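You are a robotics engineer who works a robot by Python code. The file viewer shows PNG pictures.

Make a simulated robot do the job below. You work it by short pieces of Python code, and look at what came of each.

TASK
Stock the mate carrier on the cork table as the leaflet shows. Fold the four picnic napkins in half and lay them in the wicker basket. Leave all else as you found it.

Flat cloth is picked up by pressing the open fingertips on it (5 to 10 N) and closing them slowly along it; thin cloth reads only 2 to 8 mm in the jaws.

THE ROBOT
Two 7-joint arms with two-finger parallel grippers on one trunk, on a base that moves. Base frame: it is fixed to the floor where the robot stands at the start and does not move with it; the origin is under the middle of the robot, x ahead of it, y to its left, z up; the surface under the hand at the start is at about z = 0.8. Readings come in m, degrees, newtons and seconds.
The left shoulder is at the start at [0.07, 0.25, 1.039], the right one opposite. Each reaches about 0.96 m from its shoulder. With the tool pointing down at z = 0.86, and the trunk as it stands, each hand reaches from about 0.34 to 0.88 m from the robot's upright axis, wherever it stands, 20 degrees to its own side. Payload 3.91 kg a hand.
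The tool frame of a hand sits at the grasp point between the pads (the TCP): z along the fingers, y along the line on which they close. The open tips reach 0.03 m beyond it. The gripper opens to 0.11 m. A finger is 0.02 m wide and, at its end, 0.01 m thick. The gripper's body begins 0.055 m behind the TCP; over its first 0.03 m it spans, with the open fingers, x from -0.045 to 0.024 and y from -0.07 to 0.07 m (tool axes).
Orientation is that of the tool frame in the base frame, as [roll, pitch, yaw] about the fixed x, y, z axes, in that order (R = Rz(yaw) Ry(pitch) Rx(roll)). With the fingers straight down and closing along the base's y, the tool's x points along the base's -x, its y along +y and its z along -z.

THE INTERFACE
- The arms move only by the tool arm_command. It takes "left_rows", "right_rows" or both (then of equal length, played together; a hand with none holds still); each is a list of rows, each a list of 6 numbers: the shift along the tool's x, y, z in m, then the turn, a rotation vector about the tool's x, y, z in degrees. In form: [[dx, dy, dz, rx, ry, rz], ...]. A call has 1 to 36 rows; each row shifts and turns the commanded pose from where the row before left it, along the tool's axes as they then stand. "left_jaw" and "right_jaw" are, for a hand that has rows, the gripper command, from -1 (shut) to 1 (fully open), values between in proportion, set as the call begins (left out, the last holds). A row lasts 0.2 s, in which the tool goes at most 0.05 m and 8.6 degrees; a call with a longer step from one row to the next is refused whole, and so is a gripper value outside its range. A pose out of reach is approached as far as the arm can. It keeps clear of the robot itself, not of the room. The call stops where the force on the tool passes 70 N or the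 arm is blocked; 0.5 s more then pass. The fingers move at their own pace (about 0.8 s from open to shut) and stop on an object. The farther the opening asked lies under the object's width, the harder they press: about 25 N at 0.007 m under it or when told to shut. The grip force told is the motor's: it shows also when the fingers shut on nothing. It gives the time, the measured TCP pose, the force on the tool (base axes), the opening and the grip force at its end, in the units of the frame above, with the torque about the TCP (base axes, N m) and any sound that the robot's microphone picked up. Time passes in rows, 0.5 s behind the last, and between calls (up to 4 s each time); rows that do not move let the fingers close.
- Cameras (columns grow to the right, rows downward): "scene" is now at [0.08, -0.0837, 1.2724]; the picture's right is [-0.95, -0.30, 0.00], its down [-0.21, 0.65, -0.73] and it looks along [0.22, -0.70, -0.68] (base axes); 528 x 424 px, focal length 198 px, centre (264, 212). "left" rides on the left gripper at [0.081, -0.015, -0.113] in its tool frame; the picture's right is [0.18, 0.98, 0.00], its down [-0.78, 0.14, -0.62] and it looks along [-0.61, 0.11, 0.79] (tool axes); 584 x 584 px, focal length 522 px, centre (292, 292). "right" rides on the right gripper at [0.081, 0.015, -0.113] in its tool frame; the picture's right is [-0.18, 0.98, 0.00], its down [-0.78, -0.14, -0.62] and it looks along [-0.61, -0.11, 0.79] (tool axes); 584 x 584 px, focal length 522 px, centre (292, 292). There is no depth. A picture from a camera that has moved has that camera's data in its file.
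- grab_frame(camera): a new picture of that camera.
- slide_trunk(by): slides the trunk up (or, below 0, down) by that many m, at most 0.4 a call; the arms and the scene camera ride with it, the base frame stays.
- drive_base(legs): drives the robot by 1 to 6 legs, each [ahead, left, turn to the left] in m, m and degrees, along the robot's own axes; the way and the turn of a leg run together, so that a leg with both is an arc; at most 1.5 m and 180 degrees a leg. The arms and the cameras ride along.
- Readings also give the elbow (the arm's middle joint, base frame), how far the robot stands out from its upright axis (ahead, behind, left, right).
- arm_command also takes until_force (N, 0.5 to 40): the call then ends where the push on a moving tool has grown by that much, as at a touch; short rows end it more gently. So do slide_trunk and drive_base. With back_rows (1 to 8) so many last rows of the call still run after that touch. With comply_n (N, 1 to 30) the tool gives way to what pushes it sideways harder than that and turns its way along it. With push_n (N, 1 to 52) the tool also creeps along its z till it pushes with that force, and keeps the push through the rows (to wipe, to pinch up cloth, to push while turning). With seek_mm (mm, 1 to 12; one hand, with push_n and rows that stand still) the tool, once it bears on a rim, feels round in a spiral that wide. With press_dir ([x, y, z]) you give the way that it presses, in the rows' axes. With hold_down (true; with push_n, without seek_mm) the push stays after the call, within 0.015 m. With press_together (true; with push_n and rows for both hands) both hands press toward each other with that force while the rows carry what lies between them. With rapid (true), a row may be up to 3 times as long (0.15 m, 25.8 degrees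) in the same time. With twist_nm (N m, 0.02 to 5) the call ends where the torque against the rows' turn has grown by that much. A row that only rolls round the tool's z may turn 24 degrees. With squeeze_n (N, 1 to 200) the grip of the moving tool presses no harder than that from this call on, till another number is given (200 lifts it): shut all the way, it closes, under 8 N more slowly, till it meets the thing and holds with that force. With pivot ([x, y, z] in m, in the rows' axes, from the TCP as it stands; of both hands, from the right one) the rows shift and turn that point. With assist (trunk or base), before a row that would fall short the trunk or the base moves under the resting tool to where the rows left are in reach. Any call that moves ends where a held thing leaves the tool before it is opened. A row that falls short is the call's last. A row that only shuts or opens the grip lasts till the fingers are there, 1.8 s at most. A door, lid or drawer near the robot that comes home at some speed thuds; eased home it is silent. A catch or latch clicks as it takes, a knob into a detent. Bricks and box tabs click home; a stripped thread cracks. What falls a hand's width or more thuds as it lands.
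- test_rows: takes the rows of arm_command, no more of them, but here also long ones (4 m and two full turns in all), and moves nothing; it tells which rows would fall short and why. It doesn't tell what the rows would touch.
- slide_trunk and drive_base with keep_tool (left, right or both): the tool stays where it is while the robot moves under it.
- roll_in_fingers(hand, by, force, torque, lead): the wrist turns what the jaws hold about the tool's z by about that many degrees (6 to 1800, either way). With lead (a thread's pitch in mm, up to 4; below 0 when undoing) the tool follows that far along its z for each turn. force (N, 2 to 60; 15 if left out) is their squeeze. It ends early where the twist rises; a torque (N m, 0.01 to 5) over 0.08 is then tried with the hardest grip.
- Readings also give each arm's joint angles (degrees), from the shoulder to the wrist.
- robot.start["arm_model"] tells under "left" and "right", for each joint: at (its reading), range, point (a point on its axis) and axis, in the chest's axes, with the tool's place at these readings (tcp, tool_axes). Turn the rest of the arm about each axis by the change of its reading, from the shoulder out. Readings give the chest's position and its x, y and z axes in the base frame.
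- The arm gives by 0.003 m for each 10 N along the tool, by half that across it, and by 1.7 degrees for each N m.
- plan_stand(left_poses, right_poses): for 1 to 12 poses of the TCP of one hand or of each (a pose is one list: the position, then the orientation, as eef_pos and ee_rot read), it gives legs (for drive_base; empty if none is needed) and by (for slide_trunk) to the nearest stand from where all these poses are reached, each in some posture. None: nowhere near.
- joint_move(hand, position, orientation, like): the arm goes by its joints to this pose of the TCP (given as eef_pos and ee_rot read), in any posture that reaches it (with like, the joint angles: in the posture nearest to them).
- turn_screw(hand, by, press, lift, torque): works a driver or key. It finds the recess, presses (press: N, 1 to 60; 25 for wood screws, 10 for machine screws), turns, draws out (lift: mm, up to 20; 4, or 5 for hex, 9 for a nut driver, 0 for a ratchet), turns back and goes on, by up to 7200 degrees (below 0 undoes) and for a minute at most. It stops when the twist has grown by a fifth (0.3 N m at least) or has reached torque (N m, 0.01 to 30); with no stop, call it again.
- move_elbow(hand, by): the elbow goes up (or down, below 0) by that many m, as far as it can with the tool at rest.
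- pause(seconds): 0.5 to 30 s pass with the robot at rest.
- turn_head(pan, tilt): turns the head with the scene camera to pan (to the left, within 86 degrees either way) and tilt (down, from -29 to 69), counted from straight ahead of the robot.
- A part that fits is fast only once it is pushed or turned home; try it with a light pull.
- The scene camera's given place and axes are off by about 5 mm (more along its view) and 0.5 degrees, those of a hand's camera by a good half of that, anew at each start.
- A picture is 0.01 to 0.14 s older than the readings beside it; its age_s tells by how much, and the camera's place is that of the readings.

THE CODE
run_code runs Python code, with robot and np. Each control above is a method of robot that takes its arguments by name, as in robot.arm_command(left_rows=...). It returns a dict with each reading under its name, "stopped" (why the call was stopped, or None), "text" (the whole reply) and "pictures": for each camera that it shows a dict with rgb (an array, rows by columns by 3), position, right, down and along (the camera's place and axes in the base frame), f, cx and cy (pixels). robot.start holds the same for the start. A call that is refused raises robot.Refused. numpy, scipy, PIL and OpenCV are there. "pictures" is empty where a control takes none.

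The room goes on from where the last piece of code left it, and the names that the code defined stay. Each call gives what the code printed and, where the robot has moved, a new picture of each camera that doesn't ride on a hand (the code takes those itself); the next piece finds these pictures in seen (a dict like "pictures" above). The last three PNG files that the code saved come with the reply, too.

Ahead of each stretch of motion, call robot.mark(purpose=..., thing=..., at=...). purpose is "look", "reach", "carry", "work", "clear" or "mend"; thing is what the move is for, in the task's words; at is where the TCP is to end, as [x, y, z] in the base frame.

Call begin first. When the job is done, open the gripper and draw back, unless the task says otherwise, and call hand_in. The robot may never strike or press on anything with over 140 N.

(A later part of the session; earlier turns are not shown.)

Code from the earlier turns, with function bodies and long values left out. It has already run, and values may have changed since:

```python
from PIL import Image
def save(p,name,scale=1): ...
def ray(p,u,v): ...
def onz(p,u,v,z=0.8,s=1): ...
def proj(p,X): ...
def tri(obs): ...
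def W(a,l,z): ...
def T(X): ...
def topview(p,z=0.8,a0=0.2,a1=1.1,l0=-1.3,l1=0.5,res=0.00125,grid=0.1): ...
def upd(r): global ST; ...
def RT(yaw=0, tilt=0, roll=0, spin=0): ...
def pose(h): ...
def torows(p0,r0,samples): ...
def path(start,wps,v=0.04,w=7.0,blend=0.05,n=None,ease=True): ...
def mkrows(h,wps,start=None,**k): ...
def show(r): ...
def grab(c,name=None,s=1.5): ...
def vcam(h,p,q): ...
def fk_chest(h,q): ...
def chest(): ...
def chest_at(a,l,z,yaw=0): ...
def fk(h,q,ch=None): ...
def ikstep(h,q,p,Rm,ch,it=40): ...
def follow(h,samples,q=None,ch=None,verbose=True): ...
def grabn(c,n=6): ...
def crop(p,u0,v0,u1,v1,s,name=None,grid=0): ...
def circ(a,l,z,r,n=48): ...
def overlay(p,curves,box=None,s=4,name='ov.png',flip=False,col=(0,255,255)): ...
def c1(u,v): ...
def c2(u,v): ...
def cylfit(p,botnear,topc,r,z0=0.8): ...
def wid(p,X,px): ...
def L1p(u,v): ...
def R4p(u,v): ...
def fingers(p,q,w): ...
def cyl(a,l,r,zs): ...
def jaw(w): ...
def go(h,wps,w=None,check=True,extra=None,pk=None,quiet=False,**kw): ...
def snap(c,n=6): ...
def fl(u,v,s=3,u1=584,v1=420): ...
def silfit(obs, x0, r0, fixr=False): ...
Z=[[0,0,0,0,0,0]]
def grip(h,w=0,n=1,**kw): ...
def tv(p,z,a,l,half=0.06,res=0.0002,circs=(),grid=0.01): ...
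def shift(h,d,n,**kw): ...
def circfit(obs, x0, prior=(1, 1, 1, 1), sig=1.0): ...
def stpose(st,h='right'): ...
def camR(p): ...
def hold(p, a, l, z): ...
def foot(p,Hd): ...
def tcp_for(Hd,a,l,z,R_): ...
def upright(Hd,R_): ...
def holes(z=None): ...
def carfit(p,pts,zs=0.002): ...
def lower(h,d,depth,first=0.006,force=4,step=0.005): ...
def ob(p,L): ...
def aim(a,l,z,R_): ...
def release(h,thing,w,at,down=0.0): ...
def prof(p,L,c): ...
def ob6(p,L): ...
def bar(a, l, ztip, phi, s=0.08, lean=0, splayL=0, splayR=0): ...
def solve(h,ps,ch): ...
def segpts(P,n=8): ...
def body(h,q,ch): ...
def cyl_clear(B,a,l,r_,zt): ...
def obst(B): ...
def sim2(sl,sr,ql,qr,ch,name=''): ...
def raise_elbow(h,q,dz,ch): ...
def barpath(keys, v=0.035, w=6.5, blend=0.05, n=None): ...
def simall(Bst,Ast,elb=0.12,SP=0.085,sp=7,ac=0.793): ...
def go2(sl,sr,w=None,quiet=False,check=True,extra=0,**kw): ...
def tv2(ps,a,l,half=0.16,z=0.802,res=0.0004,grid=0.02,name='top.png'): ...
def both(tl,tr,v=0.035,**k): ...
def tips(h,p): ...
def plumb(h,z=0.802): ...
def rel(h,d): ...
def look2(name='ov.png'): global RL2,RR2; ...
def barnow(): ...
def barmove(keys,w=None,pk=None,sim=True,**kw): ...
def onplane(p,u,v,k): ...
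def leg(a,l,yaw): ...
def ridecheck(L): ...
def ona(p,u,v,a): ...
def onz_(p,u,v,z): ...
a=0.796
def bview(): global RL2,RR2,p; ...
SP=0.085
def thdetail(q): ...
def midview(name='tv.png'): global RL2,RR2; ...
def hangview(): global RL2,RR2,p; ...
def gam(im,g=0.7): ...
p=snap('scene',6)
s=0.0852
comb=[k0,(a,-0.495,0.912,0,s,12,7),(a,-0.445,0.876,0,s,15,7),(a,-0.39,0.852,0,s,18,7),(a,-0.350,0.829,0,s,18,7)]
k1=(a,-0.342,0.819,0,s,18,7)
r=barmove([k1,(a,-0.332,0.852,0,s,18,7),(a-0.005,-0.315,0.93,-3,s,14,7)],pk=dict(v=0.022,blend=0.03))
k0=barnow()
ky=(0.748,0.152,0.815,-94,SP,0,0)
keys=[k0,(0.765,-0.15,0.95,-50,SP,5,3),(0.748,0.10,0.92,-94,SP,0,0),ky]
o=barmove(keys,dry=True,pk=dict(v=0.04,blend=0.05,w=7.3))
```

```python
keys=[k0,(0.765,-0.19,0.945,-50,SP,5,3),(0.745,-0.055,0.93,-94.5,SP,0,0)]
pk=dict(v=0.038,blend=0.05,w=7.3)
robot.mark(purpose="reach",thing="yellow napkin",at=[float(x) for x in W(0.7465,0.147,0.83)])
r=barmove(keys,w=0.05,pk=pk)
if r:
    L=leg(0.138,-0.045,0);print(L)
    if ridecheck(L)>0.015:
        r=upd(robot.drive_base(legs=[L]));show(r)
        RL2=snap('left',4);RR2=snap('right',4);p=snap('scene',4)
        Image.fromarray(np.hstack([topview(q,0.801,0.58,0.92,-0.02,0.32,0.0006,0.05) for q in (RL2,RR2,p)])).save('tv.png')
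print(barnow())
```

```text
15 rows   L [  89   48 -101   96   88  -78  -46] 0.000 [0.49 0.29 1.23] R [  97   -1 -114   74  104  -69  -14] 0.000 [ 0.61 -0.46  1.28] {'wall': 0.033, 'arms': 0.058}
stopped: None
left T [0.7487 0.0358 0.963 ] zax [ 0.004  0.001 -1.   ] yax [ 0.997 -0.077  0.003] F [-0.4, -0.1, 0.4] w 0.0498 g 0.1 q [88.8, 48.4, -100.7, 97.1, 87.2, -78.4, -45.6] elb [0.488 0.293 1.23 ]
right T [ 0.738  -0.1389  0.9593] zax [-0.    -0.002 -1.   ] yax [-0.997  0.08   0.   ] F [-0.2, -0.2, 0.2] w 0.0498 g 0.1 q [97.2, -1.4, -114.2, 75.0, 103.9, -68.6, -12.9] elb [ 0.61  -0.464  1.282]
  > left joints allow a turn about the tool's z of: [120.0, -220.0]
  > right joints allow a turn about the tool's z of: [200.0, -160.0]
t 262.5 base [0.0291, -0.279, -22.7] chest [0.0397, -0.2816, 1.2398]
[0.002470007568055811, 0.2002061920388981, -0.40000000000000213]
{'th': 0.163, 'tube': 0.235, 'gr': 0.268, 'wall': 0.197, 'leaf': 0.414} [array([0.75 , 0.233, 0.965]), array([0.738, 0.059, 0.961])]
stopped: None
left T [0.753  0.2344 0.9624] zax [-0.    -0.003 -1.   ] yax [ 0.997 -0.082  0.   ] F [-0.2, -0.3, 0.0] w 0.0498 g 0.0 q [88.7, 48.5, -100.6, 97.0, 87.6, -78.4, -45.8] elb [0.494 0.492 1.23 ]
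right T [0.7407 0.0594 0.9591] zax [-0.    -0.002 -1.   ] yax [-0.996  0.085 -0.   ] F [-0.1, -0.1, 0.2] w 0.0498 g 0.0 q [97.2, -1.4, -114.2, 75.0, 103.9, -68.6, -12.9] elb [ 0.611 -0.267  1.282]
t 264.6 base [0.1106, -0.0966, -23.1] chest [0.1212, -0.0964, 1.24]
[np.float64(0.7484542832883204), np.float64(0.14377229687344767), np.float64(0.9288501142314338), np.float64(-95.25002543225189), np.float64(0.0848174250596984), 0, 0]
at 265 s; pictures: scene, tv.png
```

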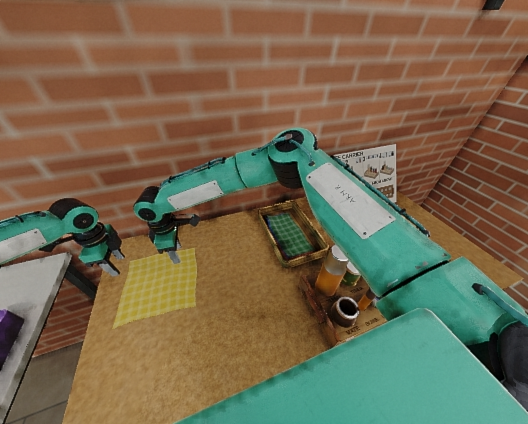

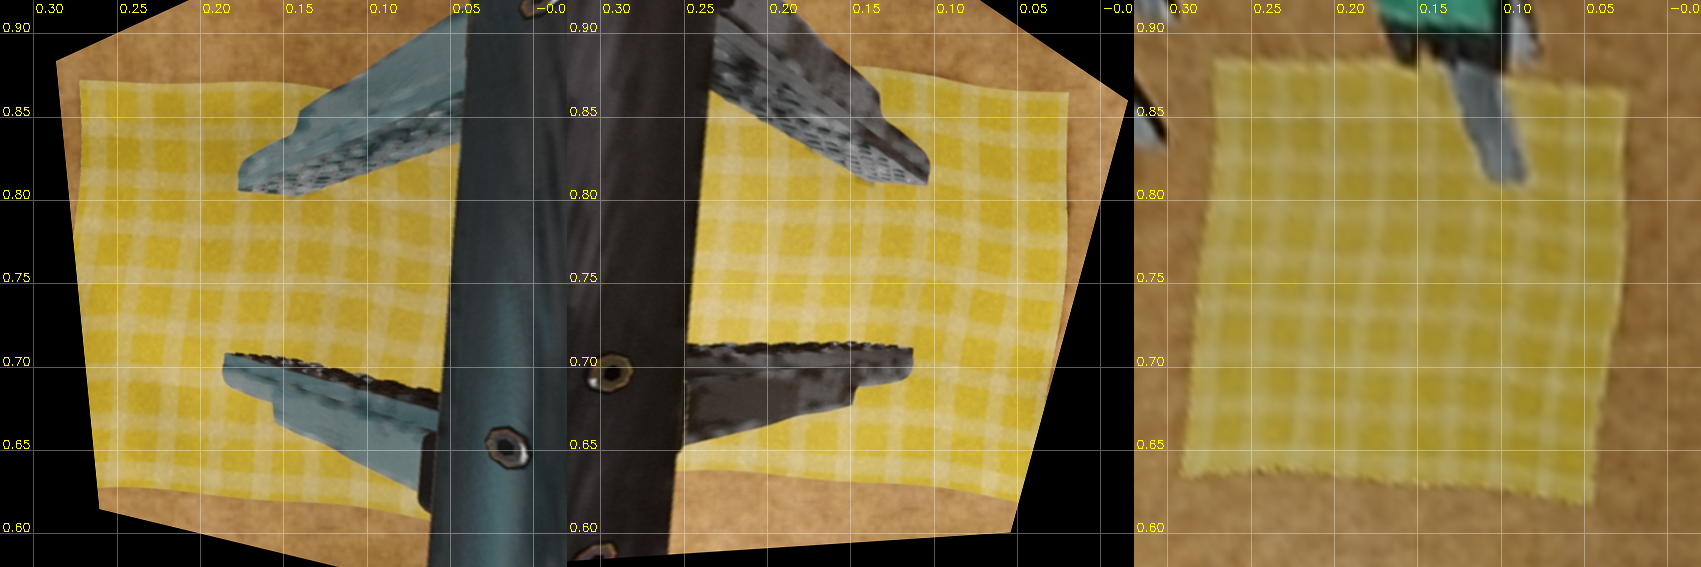

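```python
k0=barnow();ky=(0.750,0.147,0.815,-94.3,SP,0,0)
r=barmove([k0,ky],pk=dict(v=0.028))
midview()
```

```text
7 rows    L [  79   45 -104   90   81  -69  -47] 0.000 [0.51 0.48 1.18] R [  86   -5 -119   66   99  -62  -16] 0.000 [ 0.61 -0.24  1.2 ] {'arms': 0.072}
stopped: None
left T [0.7531 0.237  0.8491] zax [-0.001  0.004 -1.   ] yax [ 0.997 -0.073 -0.002] F [-0.3, -0.3, 0.2] w 0.0498 g 0.1 q [79.1, 45.4, -103.7, 90.6, 81.2, -68.8, -46.3] elb [0.503 0.477 1.179]
right T [0.7439 0.0612 0.8453] zax [-0.002 -0.003 -1.   ] yax [-0.997  0.077  0.002] F [0.1, -0.2, 0.1] w 0.0498 g 0.0 q [86.8, -5.1, -119.3, 66.5, 99.1, -62.3, -15.4] elb [ 0.609 -0.242  1.208]
  > left joints allow a turn about the tool's z of: [120.0, -220.0]
  > right joints allow a turn about the tool's z of: [200.0, -150.0]
t 266.4 base [0.1105, -0.0967, -23.1] chest [0.1207, -0.0975, 1.2394]
at 266 s; pictures: scene, tv.png
```

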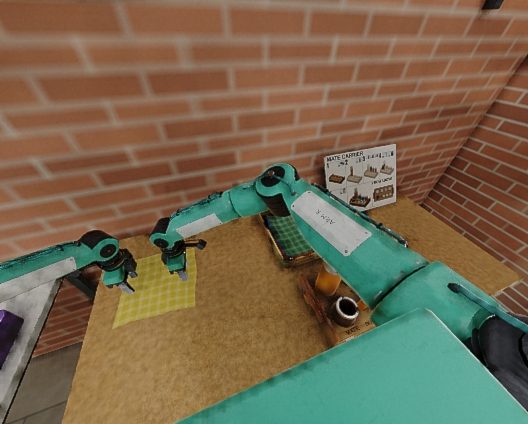

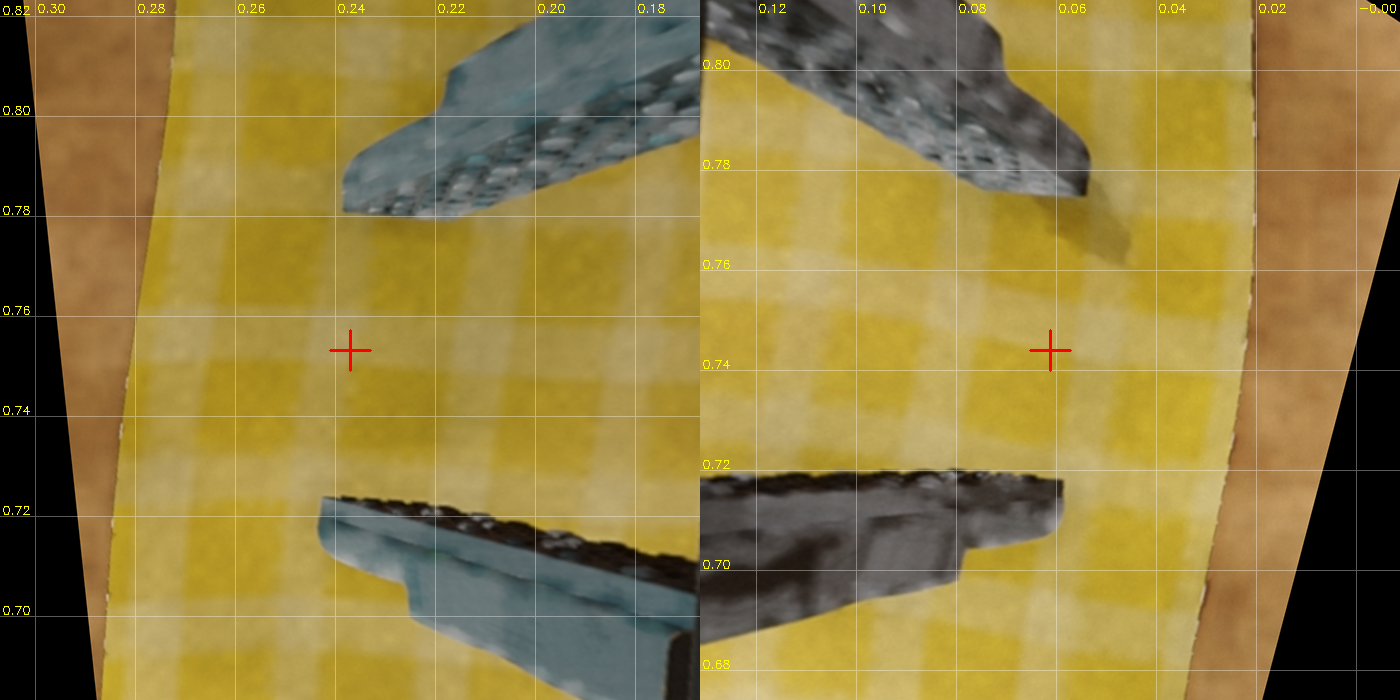

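```python
r=upd(robot.arm_command(left_rows=rel('left',(0.001,0,-0.012))+Z*6,right_rows=rel('right',(0,0,-0.013))+Z*6,push_n=7));show(r)
if min(r['left_wrist_force'][2],r['right_wrist_force'][2])>4.5:
    robot.mark(purpose="work",thing="yellow napkin",at=[float(x) for x in W(0.75,0.147,0.83)])
    r=upd(robot.arm_command(left_rows=Z*7,right_rows=Z*7,push_n=7,left_jaw=-1,right_jaw=-1,squeeze_n=20));show(r)
look2('ov3.png')
```

```text
stopped: None
left T [0.7543 0.2361 0.8311] zax [-0.003  0.    -1.   ] yax [ 0.997 -0.075 -0.003] F [-0.1, -0.3, 7.3] w 0.0498 g 0.1 q [77.2, 44.4, -103.7, 88.5, 80.7, -67.4, -47.1] elb [0.506 0.471 1.169]
right T [0.744  0.0614 0.8274] zax [-0.    -0.005 -1.   ] yax [-0.997  0.077 -0.   ] F [-0.5, -1.4, 7.5] w 0.0498 g 0.1 q [84.7, -5.8, -119.7, 64.4, 98.0, -61.7, -16.0] elb [ 0.607 -0.238  1.194]
  > left joints allow a turn about the tool's z of: [120.0, -220.0]
  > right joints allow a turn about the tool's z of: [190.0, -150.0]
t 267.9 base [0.1105, -0.0968, -23.1] chest [0.119, -0.0978, 1.2396]
stopped: None
left T [0.7543 0.2356 0.8311] zax [-0.  0. -1.] yax [ 0.997 -0.078 -0.   ] F [-0.9, -0.1, 7.4] w 0.0018 g 25.4 q [77.1, 44.4, -103.5, 88.6, 80.4, -67.4, -47.1] elb [0.506 0.471 1.169]
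right T [0.7434 0.0614 0.8276] zax [ 0.005 -0.    -1.   ] yax [-0.997  0.078 -0.005] F [0.9, 0.2, 6.2] w 0.0021 g 24.5 q [84.7, -5.5, -119.5, 65.0, 97.5, -61.3, -15.5] elb [ 0.608 -0.24   1.194]
  > left joints allow a turn about the tool's z of: [120.0, -220.0]
  > right joints allow a turn about the tool's z of: [190.0, -150.0]
t 270.9 base [0.1105, -0.0968, -23.1] chest [0.1192, -0.0976, 1.2396]
at 271 s; pictures: scene, ov3.png
```

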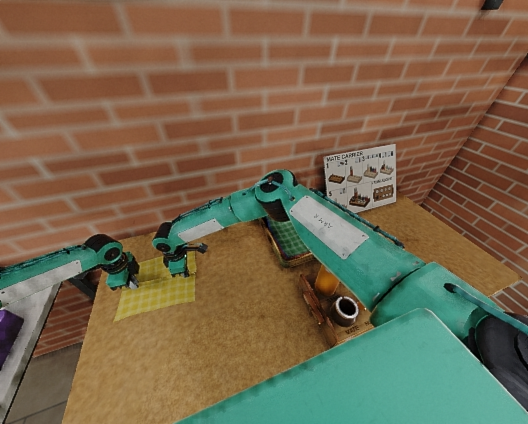

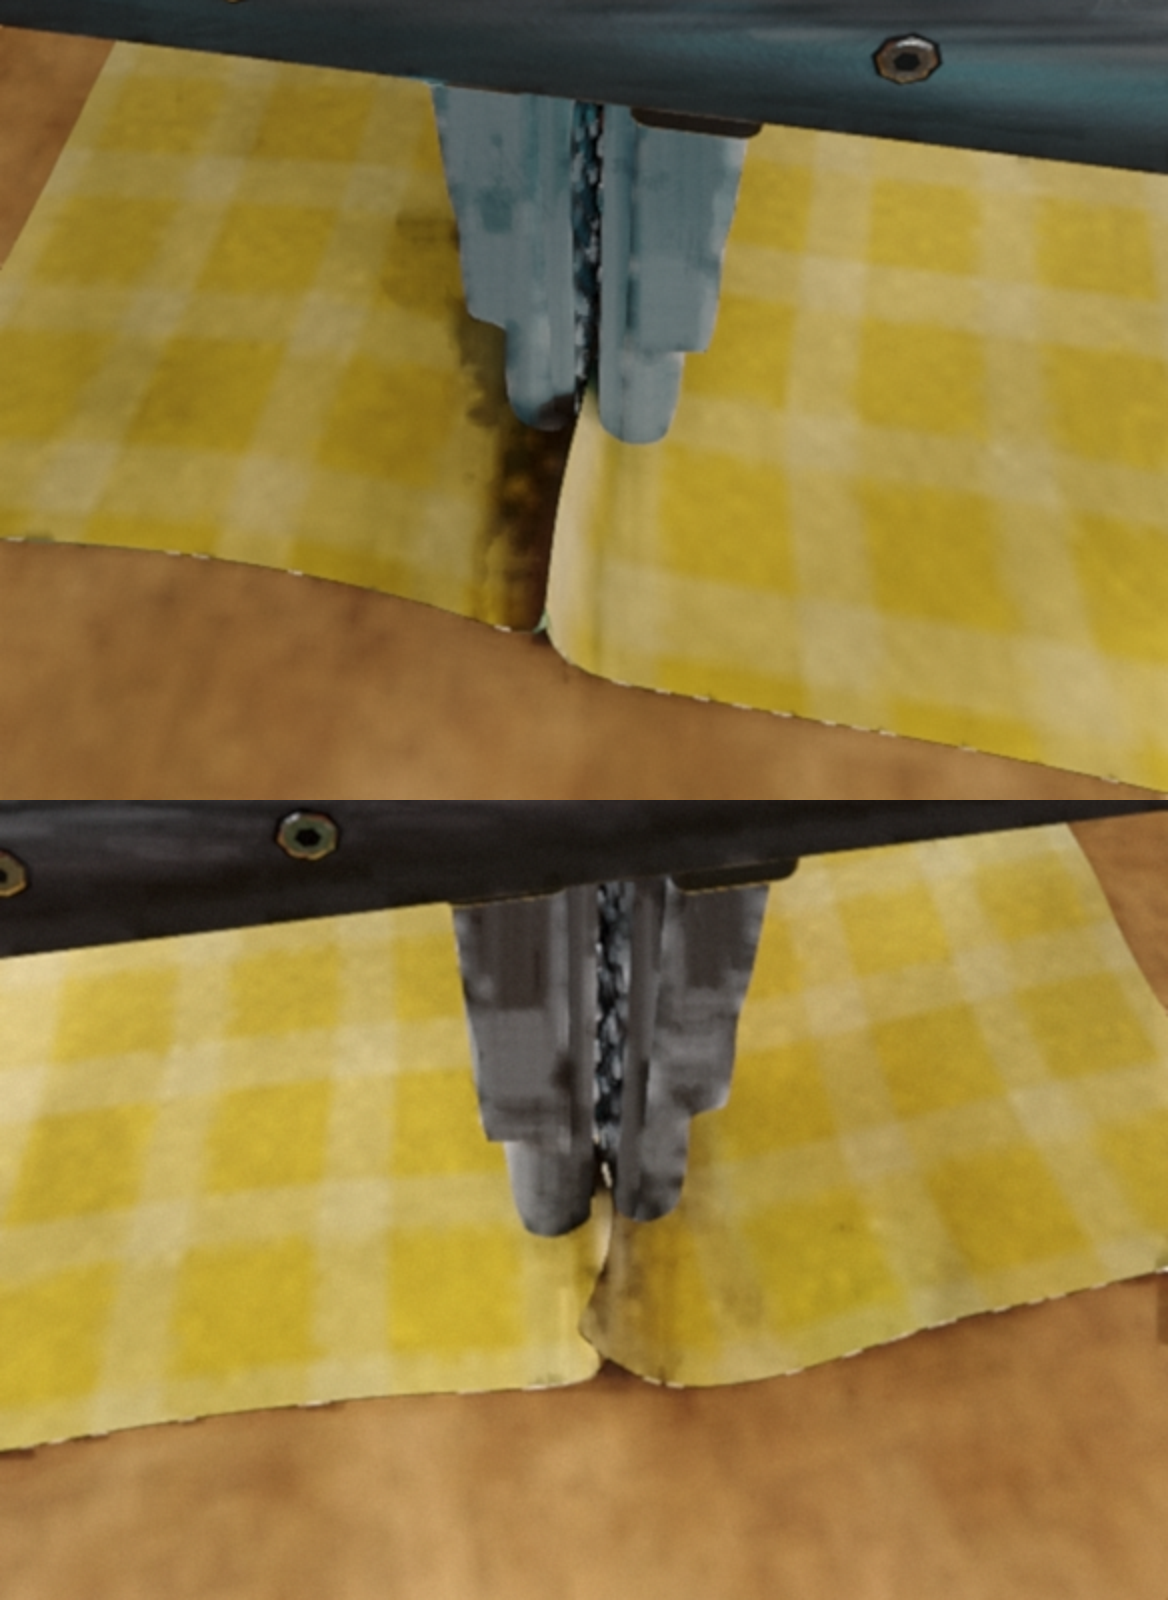

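```python
k0=barnow();print(k0);s=0.0852
robot.mark(purpose="work",thing="yellow napkin",at=[float(x) for x in W(0.75,0.12,1.0)])
r=barmove([k0,(k0[0],k0[1],0.94,k0[3],s),(0.752,0.11,0.975,-88,s)],pk=dict(v=0.03,blend=0.05))
look2('ov3.png')
if r and not r['stopped']:
    L=leg(0.137,-0.245,0);print(L)
    if ridecheck(L)>0.015:
        robot.mark(purpose="carry",thing="yellow napkin",at=[float(x) for x in W(a,-0.345,0.855)])
        r=upd(robot.drive_base(legs=[L]));show(r)
        RL2=snap('left',3);RR2=snap('right',3);p=snap('scene',6)
        Image.fromarray(np.hstack([topview(q,0.844,0.58,1.0,-0.55,-0.2,0.0006,0.05) for q in (RL2,p)])).save('tv.png')
print(barnow())
```

```text
[np.float64(0.7505640248867873), np.float64(0.14546912052945613), np.float64(0.7974502056162885), np.float64(-94.75062736687121), np.float64(0.08437788828405555), 0, 0]
9 rows    L [ 92  46 -98  99  90 -83 -35] 0.000 [0.51 0.48 1.24] R [ 100    3 -112   77  106  -72  -23] 0.000 [ 0.61 -0.3   1.31] {'arms': 0.071}
stopped: None
left T [0.7452 0.2019 1.0063] zax [ 0.    -0.003 -1.   ] yax [ 0.999  0.038 -0.   ] F [-1.1, -2.5, 0.1] w 0.0018 g 25.5 q [90.6, 46.8, -96.9, 99.8, 89.1, -83.3, -34.7] elb [0.503 0.483 1.241]
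right T [0.7561 0.0242 1.0019] zax [-0.007  0.005 -1.   ] yax [-0.999 -0.038  0.007] F [1.1, 2.3, -0.1] w 0.0018 g 24.9 q [99.8, 3.8, -111.3, 77.3, 104.9, -72.2, -23.0] elb [ 0.61  -0.303  1.301]
  > left joints allow a turn about the tool's z of: [130.0, -200.0]
  > right joints allow a turn about the tool's z of: [210.0, -150.0]
t 273.1 base [0.1105, -0.0967, -23.1] chest [0.1202, -0.0979, 1.2403]
[-0.002579274629616368, -0.19940651259368153, 0.0]
{'th': 0.175, 'tube': 0.243, 'gr': 0.279, 'wall': 0.193, 'leaf': 0.408} [array([0.739, 0.004, 1.008]), array([ 0.751, -0.174,  1.004])]
stopped: None
left T [0.7426 0.0011 1.0061] zax [ 0.002 -0.002 -1.   ] yax [0.999 0.037 0.002] F [-0.9, -1.3, 0.5] w 0.0018 g 24.8 q [90.5, 46.7, -96.9, 99.7, 89.1, -83.3, -34.7] elb [0.501 0.283 1.241]
right T [ 0.7529 -0.1761  1.0012] zax [-0.007  0.005 -1.   ] yax [-0.999 -0.037  0.007] F [0.9, 1.2, -0.1] w 0.0018 g 24.6 q [99.7, 3.8, -111.3, 77.4, 104.9, -72.2, -22.9] elb [ 0.606 -0.502  1.301]
t 275.8 base [0.0393, -0.2764, -23.2] chest [0.0391, -0.2801, 1.2405]
[np.float64(0.749263875817754), np.float64(-0.09049697116570045), np.float64(0.9717506168432635), np.float64(-87.7275190863756), np.float64(0.08556441990306517), 0, 0]
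at 277 s; pictures: scene, ov3.png, tv.png
```

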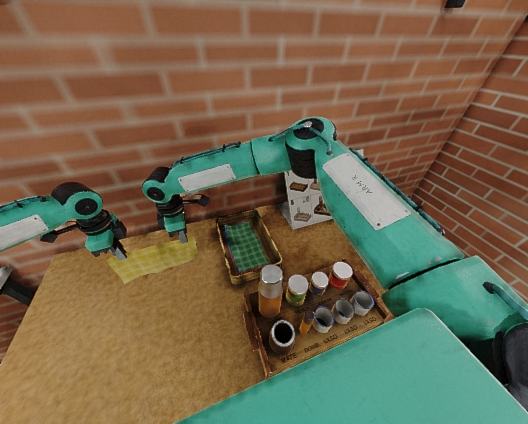

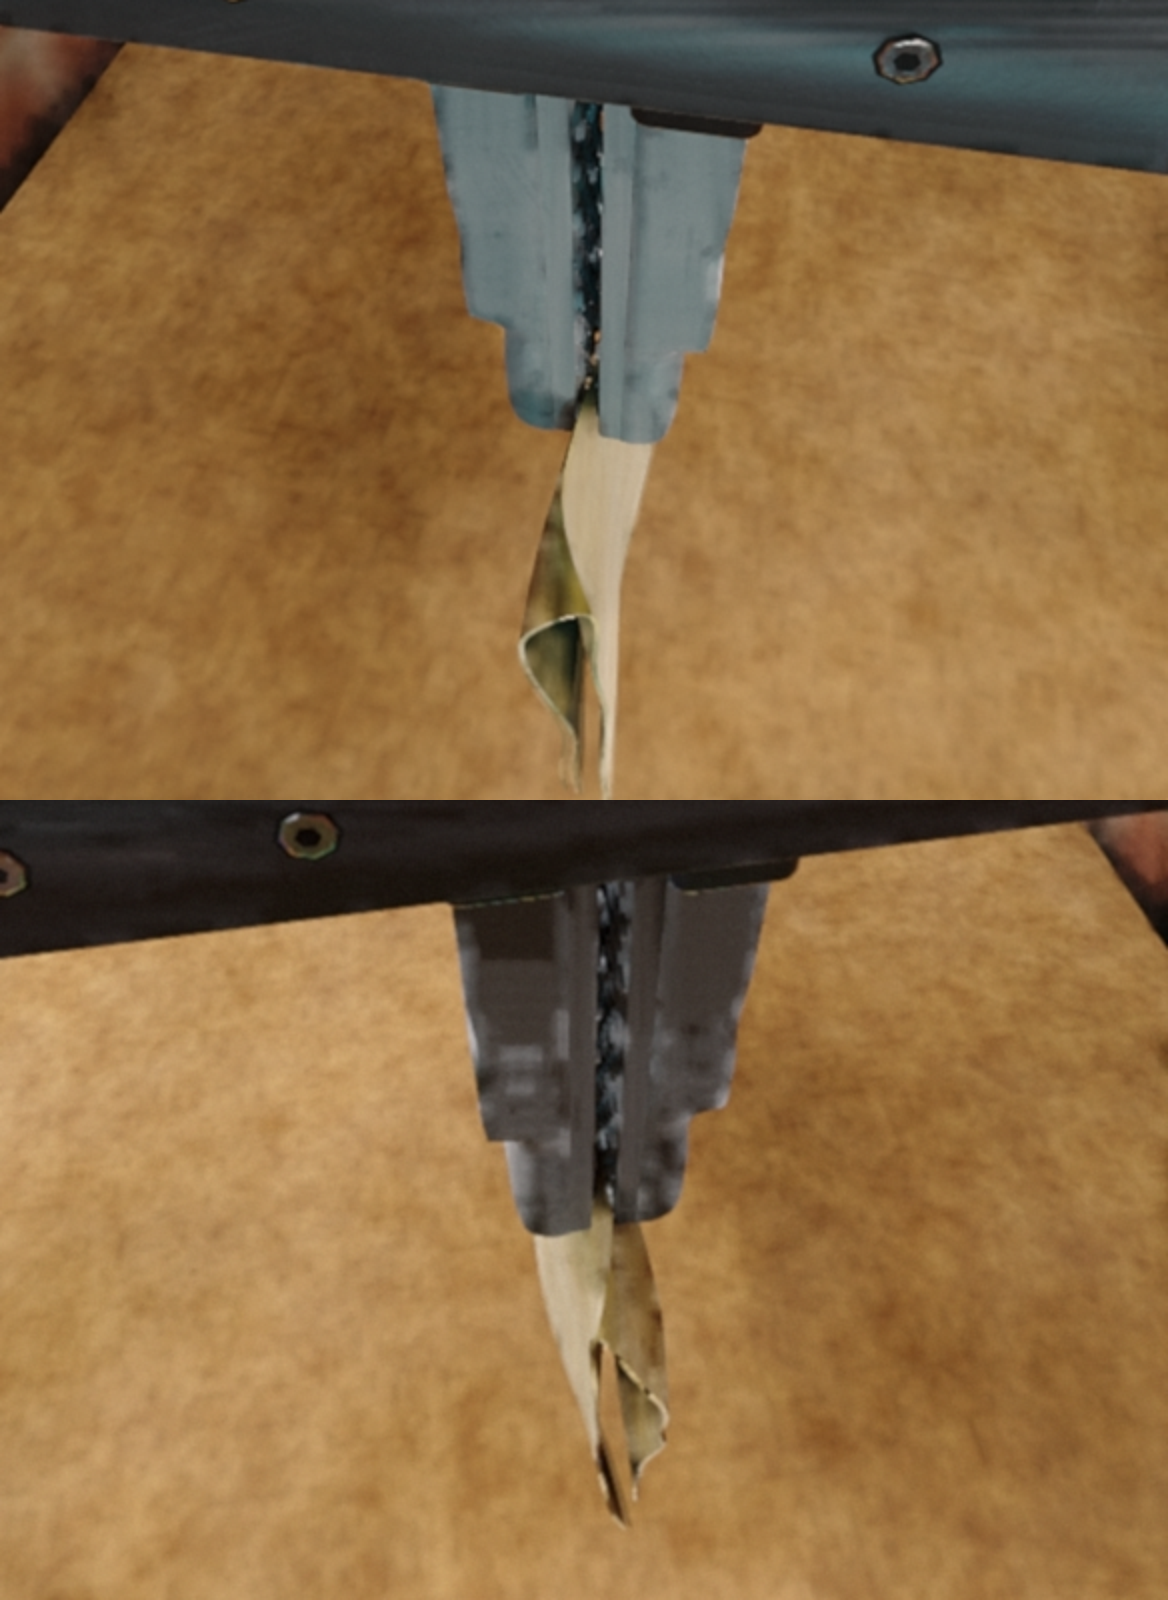

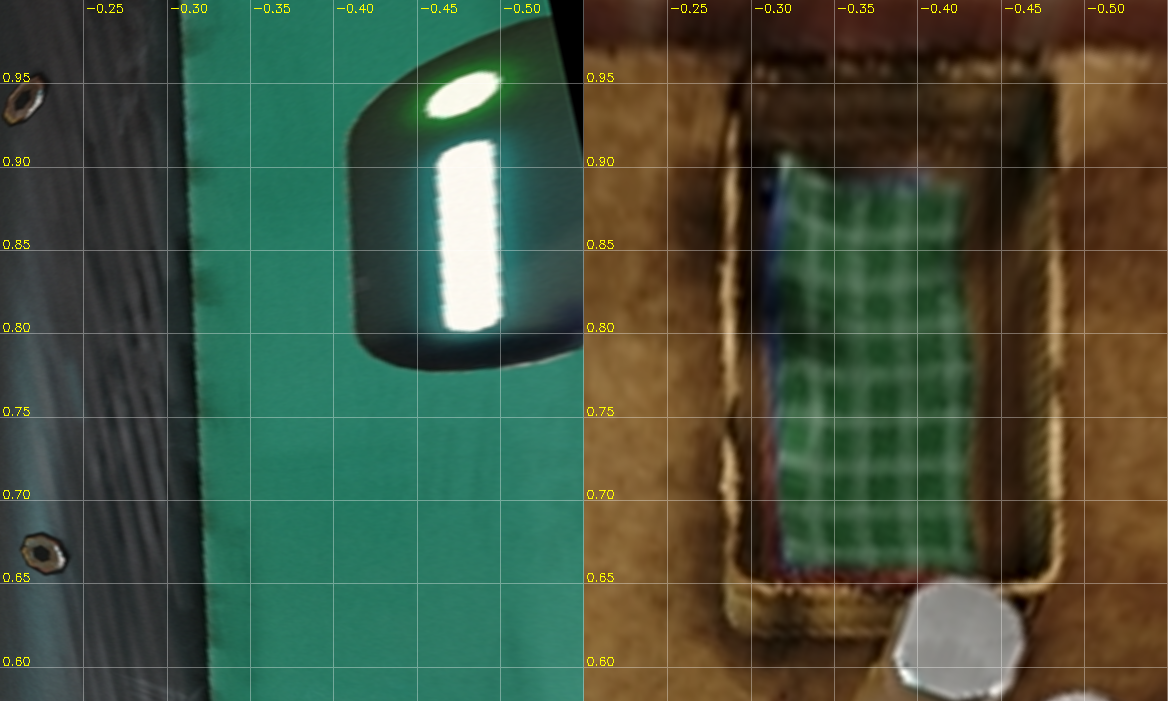

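```python
k0=barnow();s=0.0846
keys=[k0,(0.765,-0.24,0.988,-52,s,3,3),(0.79,-0.40,0.988,-8,s,8,7),(a,-0.52,0.978,0,s,10,7),(a,-0.525,0.94,0,s,10,7)]
pk=dict(v=0.034,blend=0.06,w=7)
r=barmove(keys,pk=pk)
print(barnow());hangview()
```

```text
19 rows   L [ 84 -16 -95  61  81 -73  80] 0.000 [ 0.59 -0.12  1.2 ] R [  94   28 -113   64   95  -78 -145] 0.000 [ 0.57 -0.66  1.26] {'th': 0.079, 'wall': 0.028, 'arms': 0.019}
stopped: None
left T [ 0.7049 -0.5134  0.973 ] zax [ 0.12  -0.169 -0.978] yax [-0.     0.985 -0.171] F [0.2, 0.5, 0.8] w 0.0018 g 24.8 q [84.4, -15.8, -95.6, 62.9, 81.6, -72.9, 81.0] elb [ 0.588 -0.122  1.202]
right T [ 0.8808 -0.5179  0.9697] zax [-0.001 -0.177 -0.984] yax [ 0.002 -0.984  0.177] F [0.2, 0.0, -0.3] w 0.0018 g 25.1 q [94.6, 28.2, -112.6, 65.2, 93.9, -79.2, -143.8] elb [ 0.57  -0.666  1.262]
  > left joints allow a turn about the tool's z of: [250.0, -90.0]
  > right joints allow a turn about the tool's z of: [320.0, -20.0]
t 281.7 base [0.0393, -0.2762, -23.2] chest [0.0388, -0.2825, 1.2407]
[np.float64(0.7962813008205734), np.float64(-0.5239080231220534), np.float64(0.9400143946269037), np.float64(0.44119401651515877), np.float64(0.08451170330021435), 0, 0]
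at 282 s; pictures: scene, ov.png, sc.png
```

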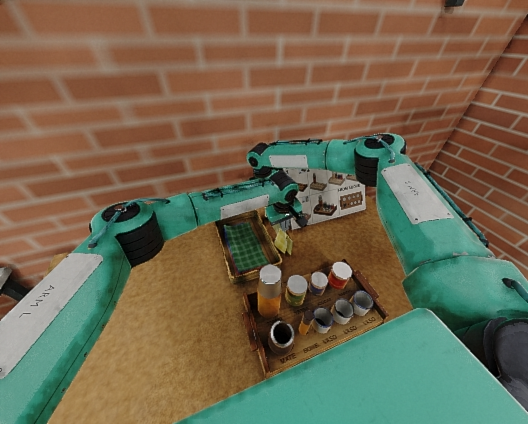

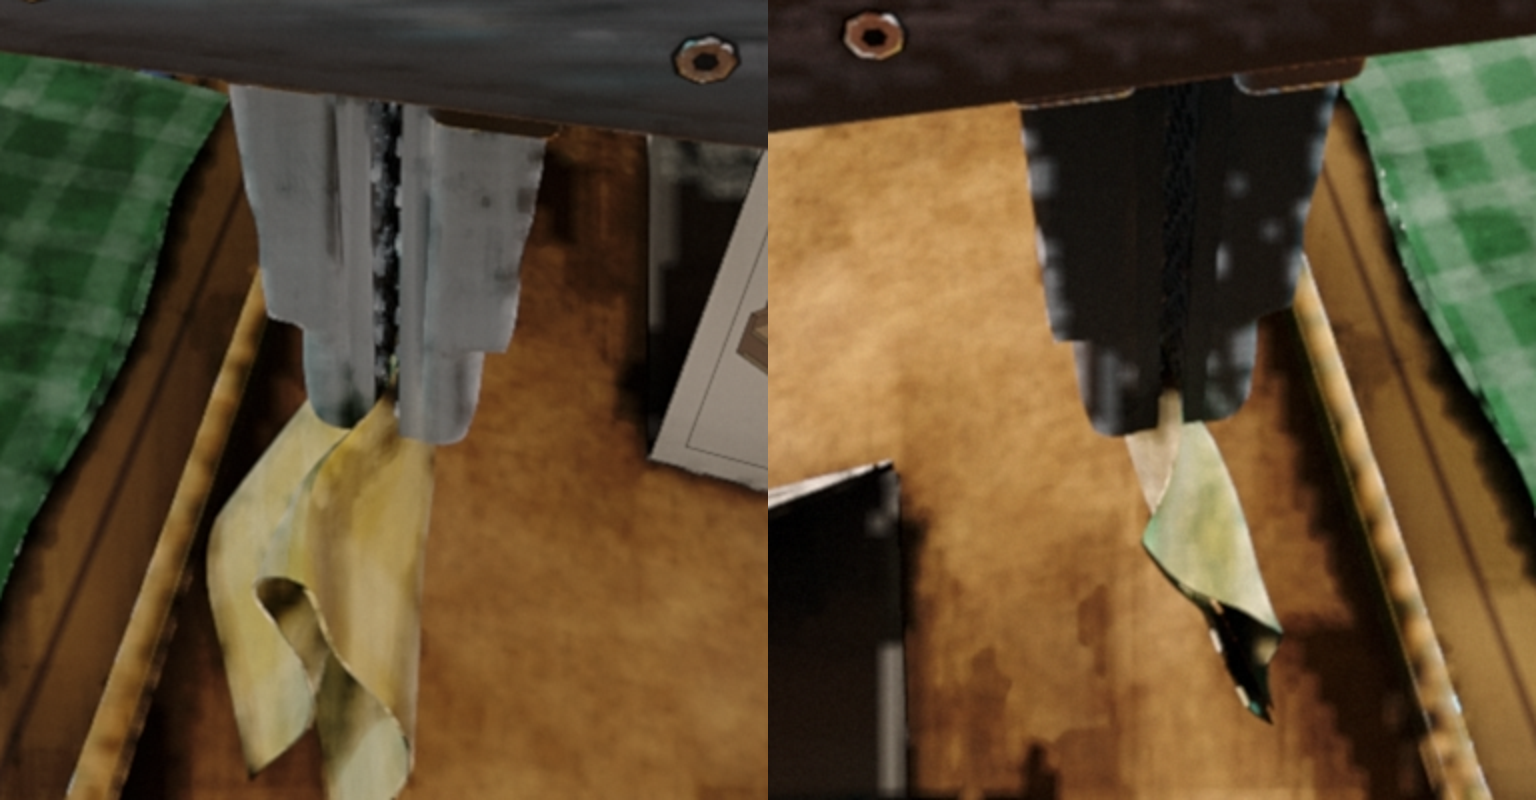

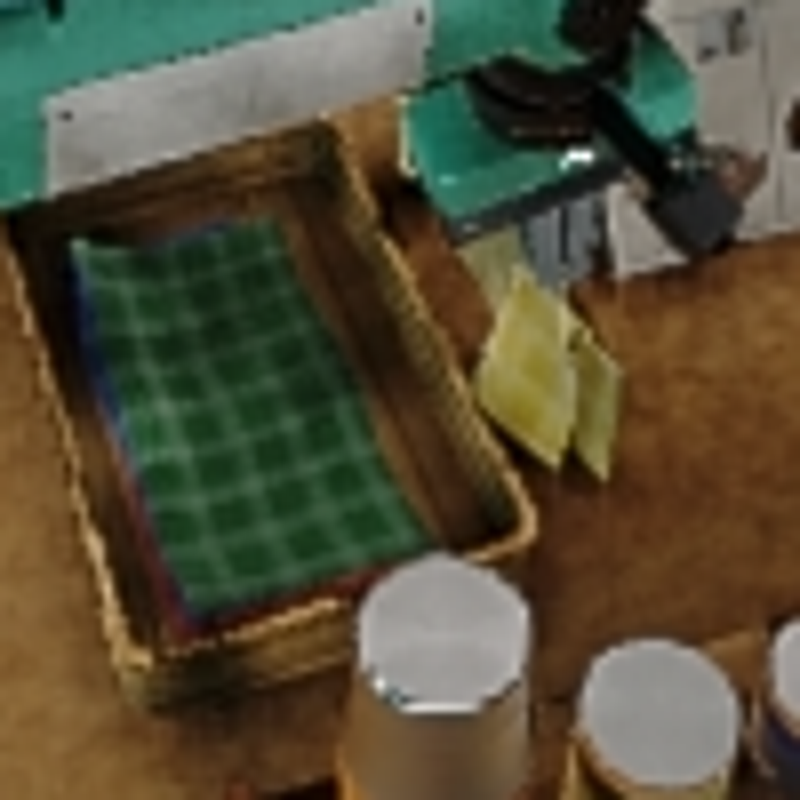

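```python
k0=barnow();k0[5]=10;k0[6]=7
comb=[k0,(a,-0.495,0.912,0,s,12,7),(a,-0.445,0.877,0,s,15,7),(a,-0.395,0.855,0,s,18,7),(a,-0.359,0.832,0,s,18,7)]
r=barmove(comb,pk=dict(v=0.015,blend=0.03))
print(barnow())
bview()
```

```text
16 rows   L [  76   11 -101   87   72  -57   82] 0.000 [0.6  0.06 1.14] R [  83    3 -116   45   90  -79 -135] 0.000 [ 0.61 -0.5   1.18] {'th': 0.042, 'gr': 0.088, 'wall': 0.028, 'arms': 0.019}
stopped: None
left T [ 0.7052 -0.3438  0.8629] zax [ 0.122 -0.31  -0.943] yax [ 0.002  0.95  -0.312] F [1.0, 0.8, 1.1] w 0.0018 g 24.6 q [75.8, 11.1, -101.2, 87.7, 71.4, -56.8, 82.8] elb [0.595 0.063 1.14 ]
right T [ 0.8812 -0.3494  0.8608] zax [ 0.    -0.304 -0.953] yax [-0.006 -0.953  0.304] F [0.0, -0.5, 0.1] w 0.0018 g 25.2 q [83.9, 3.7, -116.5, 46.7, 91.0, -78.4, -134.3] elb [ 0.607 -0.502  1.189]
  > left joints allow a turn about the tool's z of: [250.0, -130.0]
  > right joints allow a turn about the tool's z of: [300.0, -30.0]
t 286.5 base [0.0393, -0.2762, -23.2] chest [0.0395, -0.2805, 1.2403]
[np.float64(0.7966701935462679), np.float64(-0.35882685400251413), np.float64(0.8315159767712169), np.float64(0.22485495732164518), np.float64(0.08456044990529576), 0, 0]
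at 287 s; pictures: scene, tv.png, ov.png, sc.png
```

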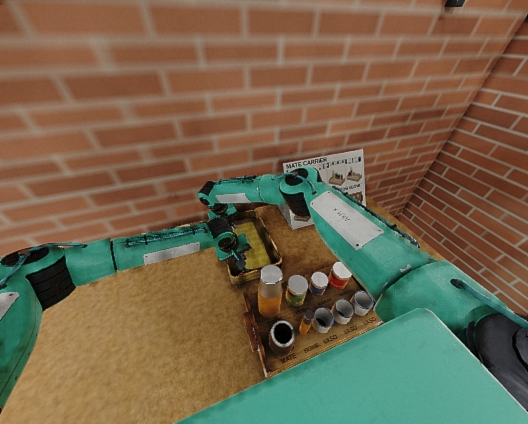

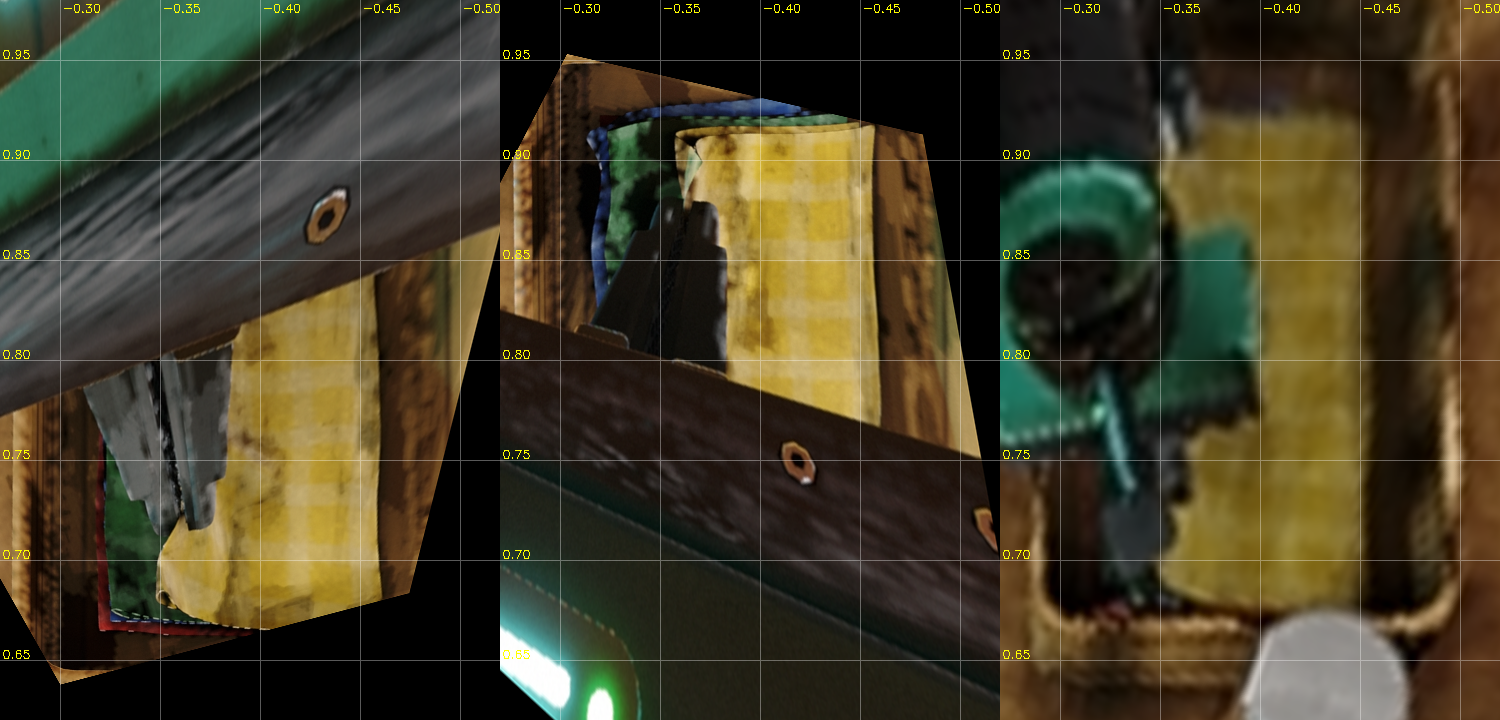

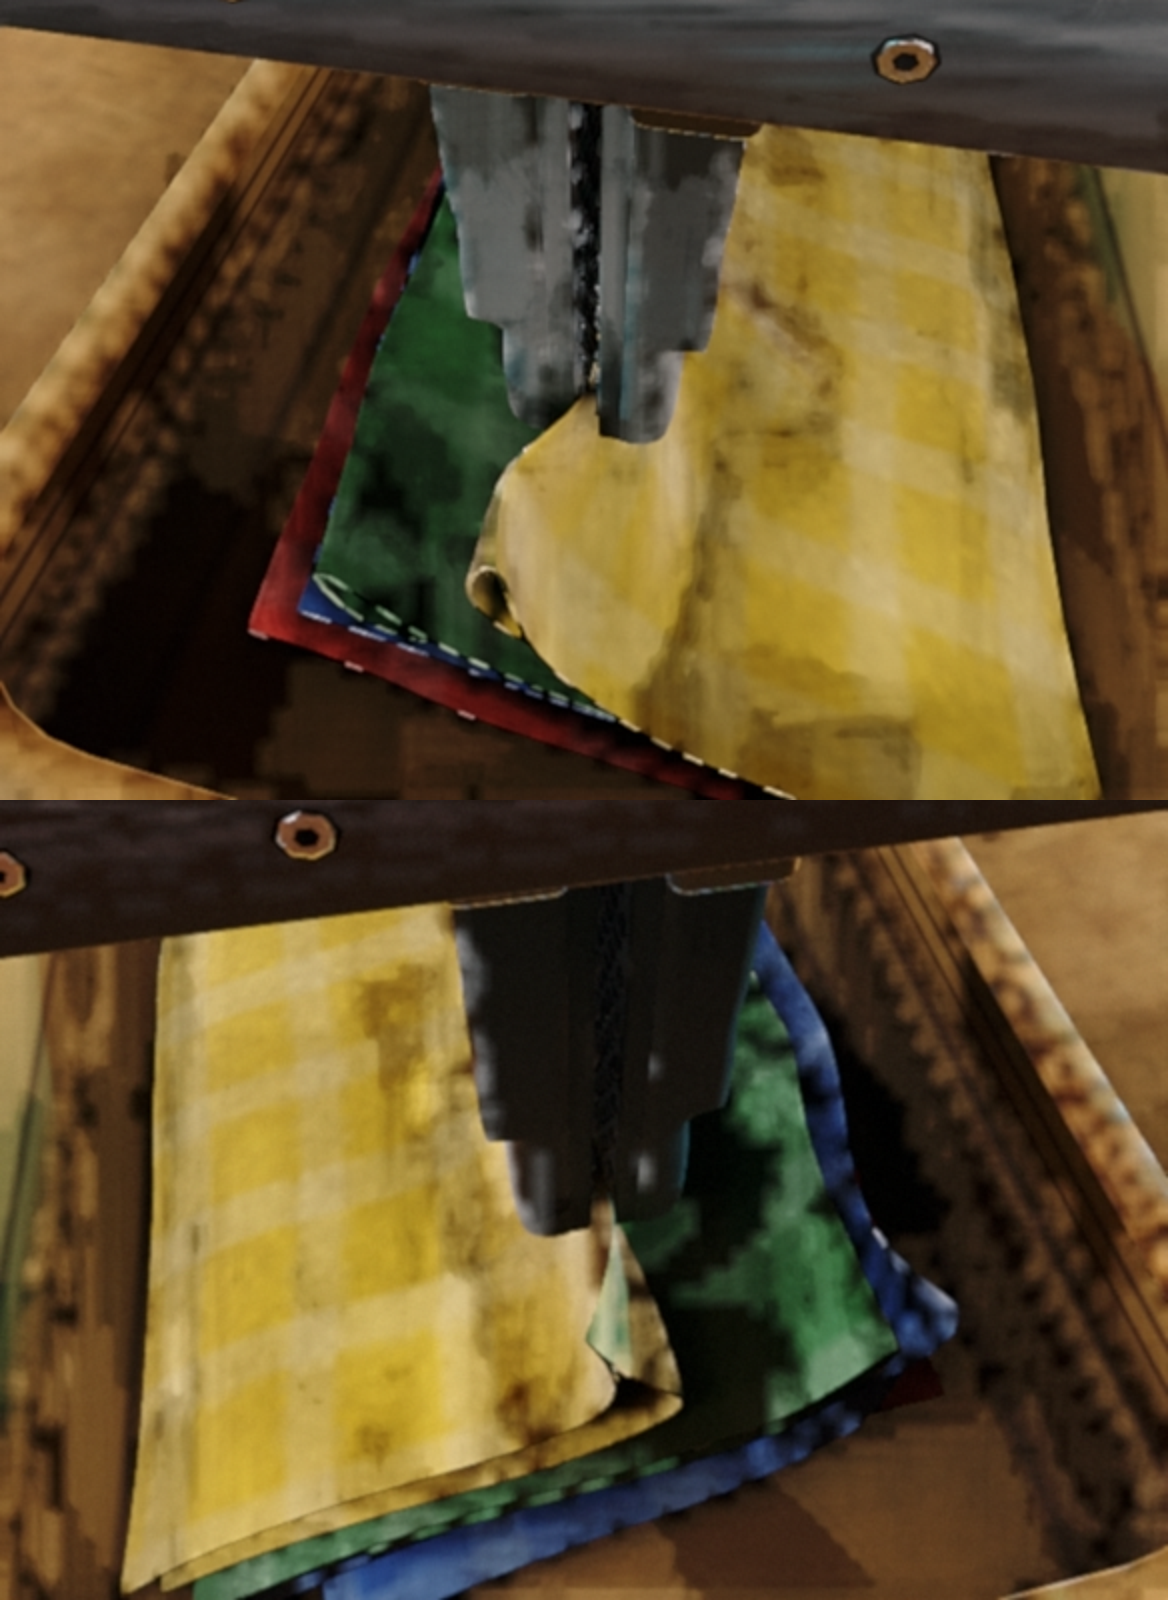

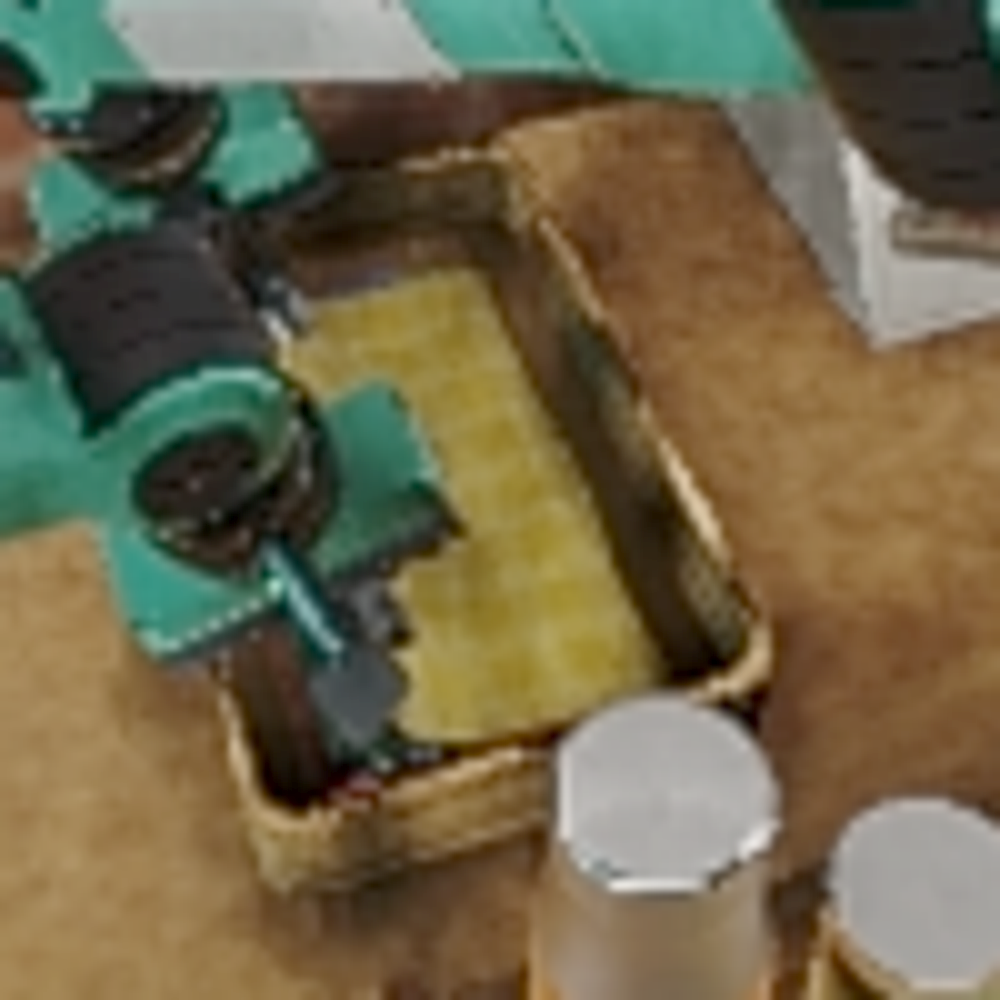

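```python
k0=barnow();k0[5]=18;k0[6]=7
k1=(a,-0.351,0.823,0,s,18,7)
r=barmove([k0,k1],pk=dict(v=0.015,n=3),sim=False,quiet=True);show(r)
robot.mark(purpose="clear",thing="yellow napkin",at=[float(x) for x in W(a-0.01,-0.31,0.99)])
r=upd(robot.arm_command(left_rows=Z*2,right_rows=Z*2,left_jaw=jaw(0.022),right_jaw=jaw(0.022)));show(r)
r=barmove([k1,(a,-0.340,0.856,0,s,18,7),(a-0.005,-0.32,0.96,-3,s,12,7)],pk=dict(v=0.024,blend=0.03))
bview()
```

```text
stopped: None
left T [ 0.7038 -0.3355  0.8556] zax [ 0.123 -0.31  -0.943] yax [ 0.004  0.95  -0.312] F [0.4, 0.5, 0.7] w 0.0018 g 24.8 q [75.2, 12.1, -101.5, 88.3, 70.7, -56.3, 82.6] elb [0.592 0.071 1.136]
right T [ 0.8809 -0.3419  0.8515] zax [-0.002 -0.311 -0.951] yax [ 0.004 -0.951  0.311] F [0.1, -0.3, -0.1] w 0.0018 g 25.1 q [82.7, 2.0, -116.5, 44.3, 90.6, -78.5, -135.2] elb [ 0.606 -0.491  1.181]
  > left joints allow a turn about the tool's z of: [250.0, -130.0]
  > right joints allow a turn about the tool's z of: [300.0, -30.0]
t 287.7 base [0.0393, -0.2762, -23.2] chest [0.0395, -0.2803, 1.2403]
stopped: None
left T [ 0.7039 -0.3353  0.8558] zax [ 0.124 -0.309 -0.943] yax [-0.005  0.95  -0.312] F [0.2, 0.5, 0.9] w 0.0219 g 0.1 q [75.2, 12.1, -101.5, 88.4, 70.5, -56.4, 83.2] elb [0.592 0.071 1.136]
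right T [ 0.8811 -0.3424  0.852 ] zax [ 0.001 -0.312 -0.95 ] yax [ 0.003 -0.95   0.312] F [0.4, -0.3, 0.0] w 0.0219 g 0.0 q [82.7, 2.2, -116.6, 44.6, 90.5, -78.4, -134.9] elb [ 0.605 -0.491  1.181]
  > left joints allow a turn about the tool's z of: [250.0, -130.0]
  > right joints allow a turn about the tool's z of: [300.0, -30.0]
t 288.5 base [0.0393, -0.2762, -23.2] chest [0.0395, -0.2803, 1.2403]
8 rows    L [ 88  16 -97  97  82 -70  80] 0.000 [0.6  0.1  1.22] R [  94    7 -111   55   98  -85 -130] 0.000 [ 0.61 -0.52  1.26] {'th': 0.061, 'wall': 0.028, 'arms': 0.042}
stopped: None
left T [ 0.7003 -0.3036  0.9934] zax [ 0.113 -0.21  -0.971] yax [ 0.056  0.977 -0.205] F [0.6, 0.6, 0.8] w 0.0219 g 0.1 q [88.2, 15.9, -96.9, 97.3, 82.1, -69.9, 80.6] elb [0.601 0.097 1.228]
right T [ 0.8755 -0.3183  0.9888] zax [-0.012 -0.206 -0.979] yax [-0.047 -0.977  0.206] F [0.3, -0.1, -0.1] w 0.0219 g 0.2 q [93.8, 7.3, -109.8, 56.1, 96.3, -85.2, -129.7] elb [ 0.608 -0.526  1.262]
  > left joints allow a turn about the tool's z of: [250.0, -90.0]
  > right joints allow a turn about the tool's z of: [300.0, -40.0]
t 290.6 base [0.0393, -0.2762, -23.2] chest [0.0398, -0.2804, 1.242]
at 291 s; pictures: scene, tv.png, ov.png, sc.png
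```

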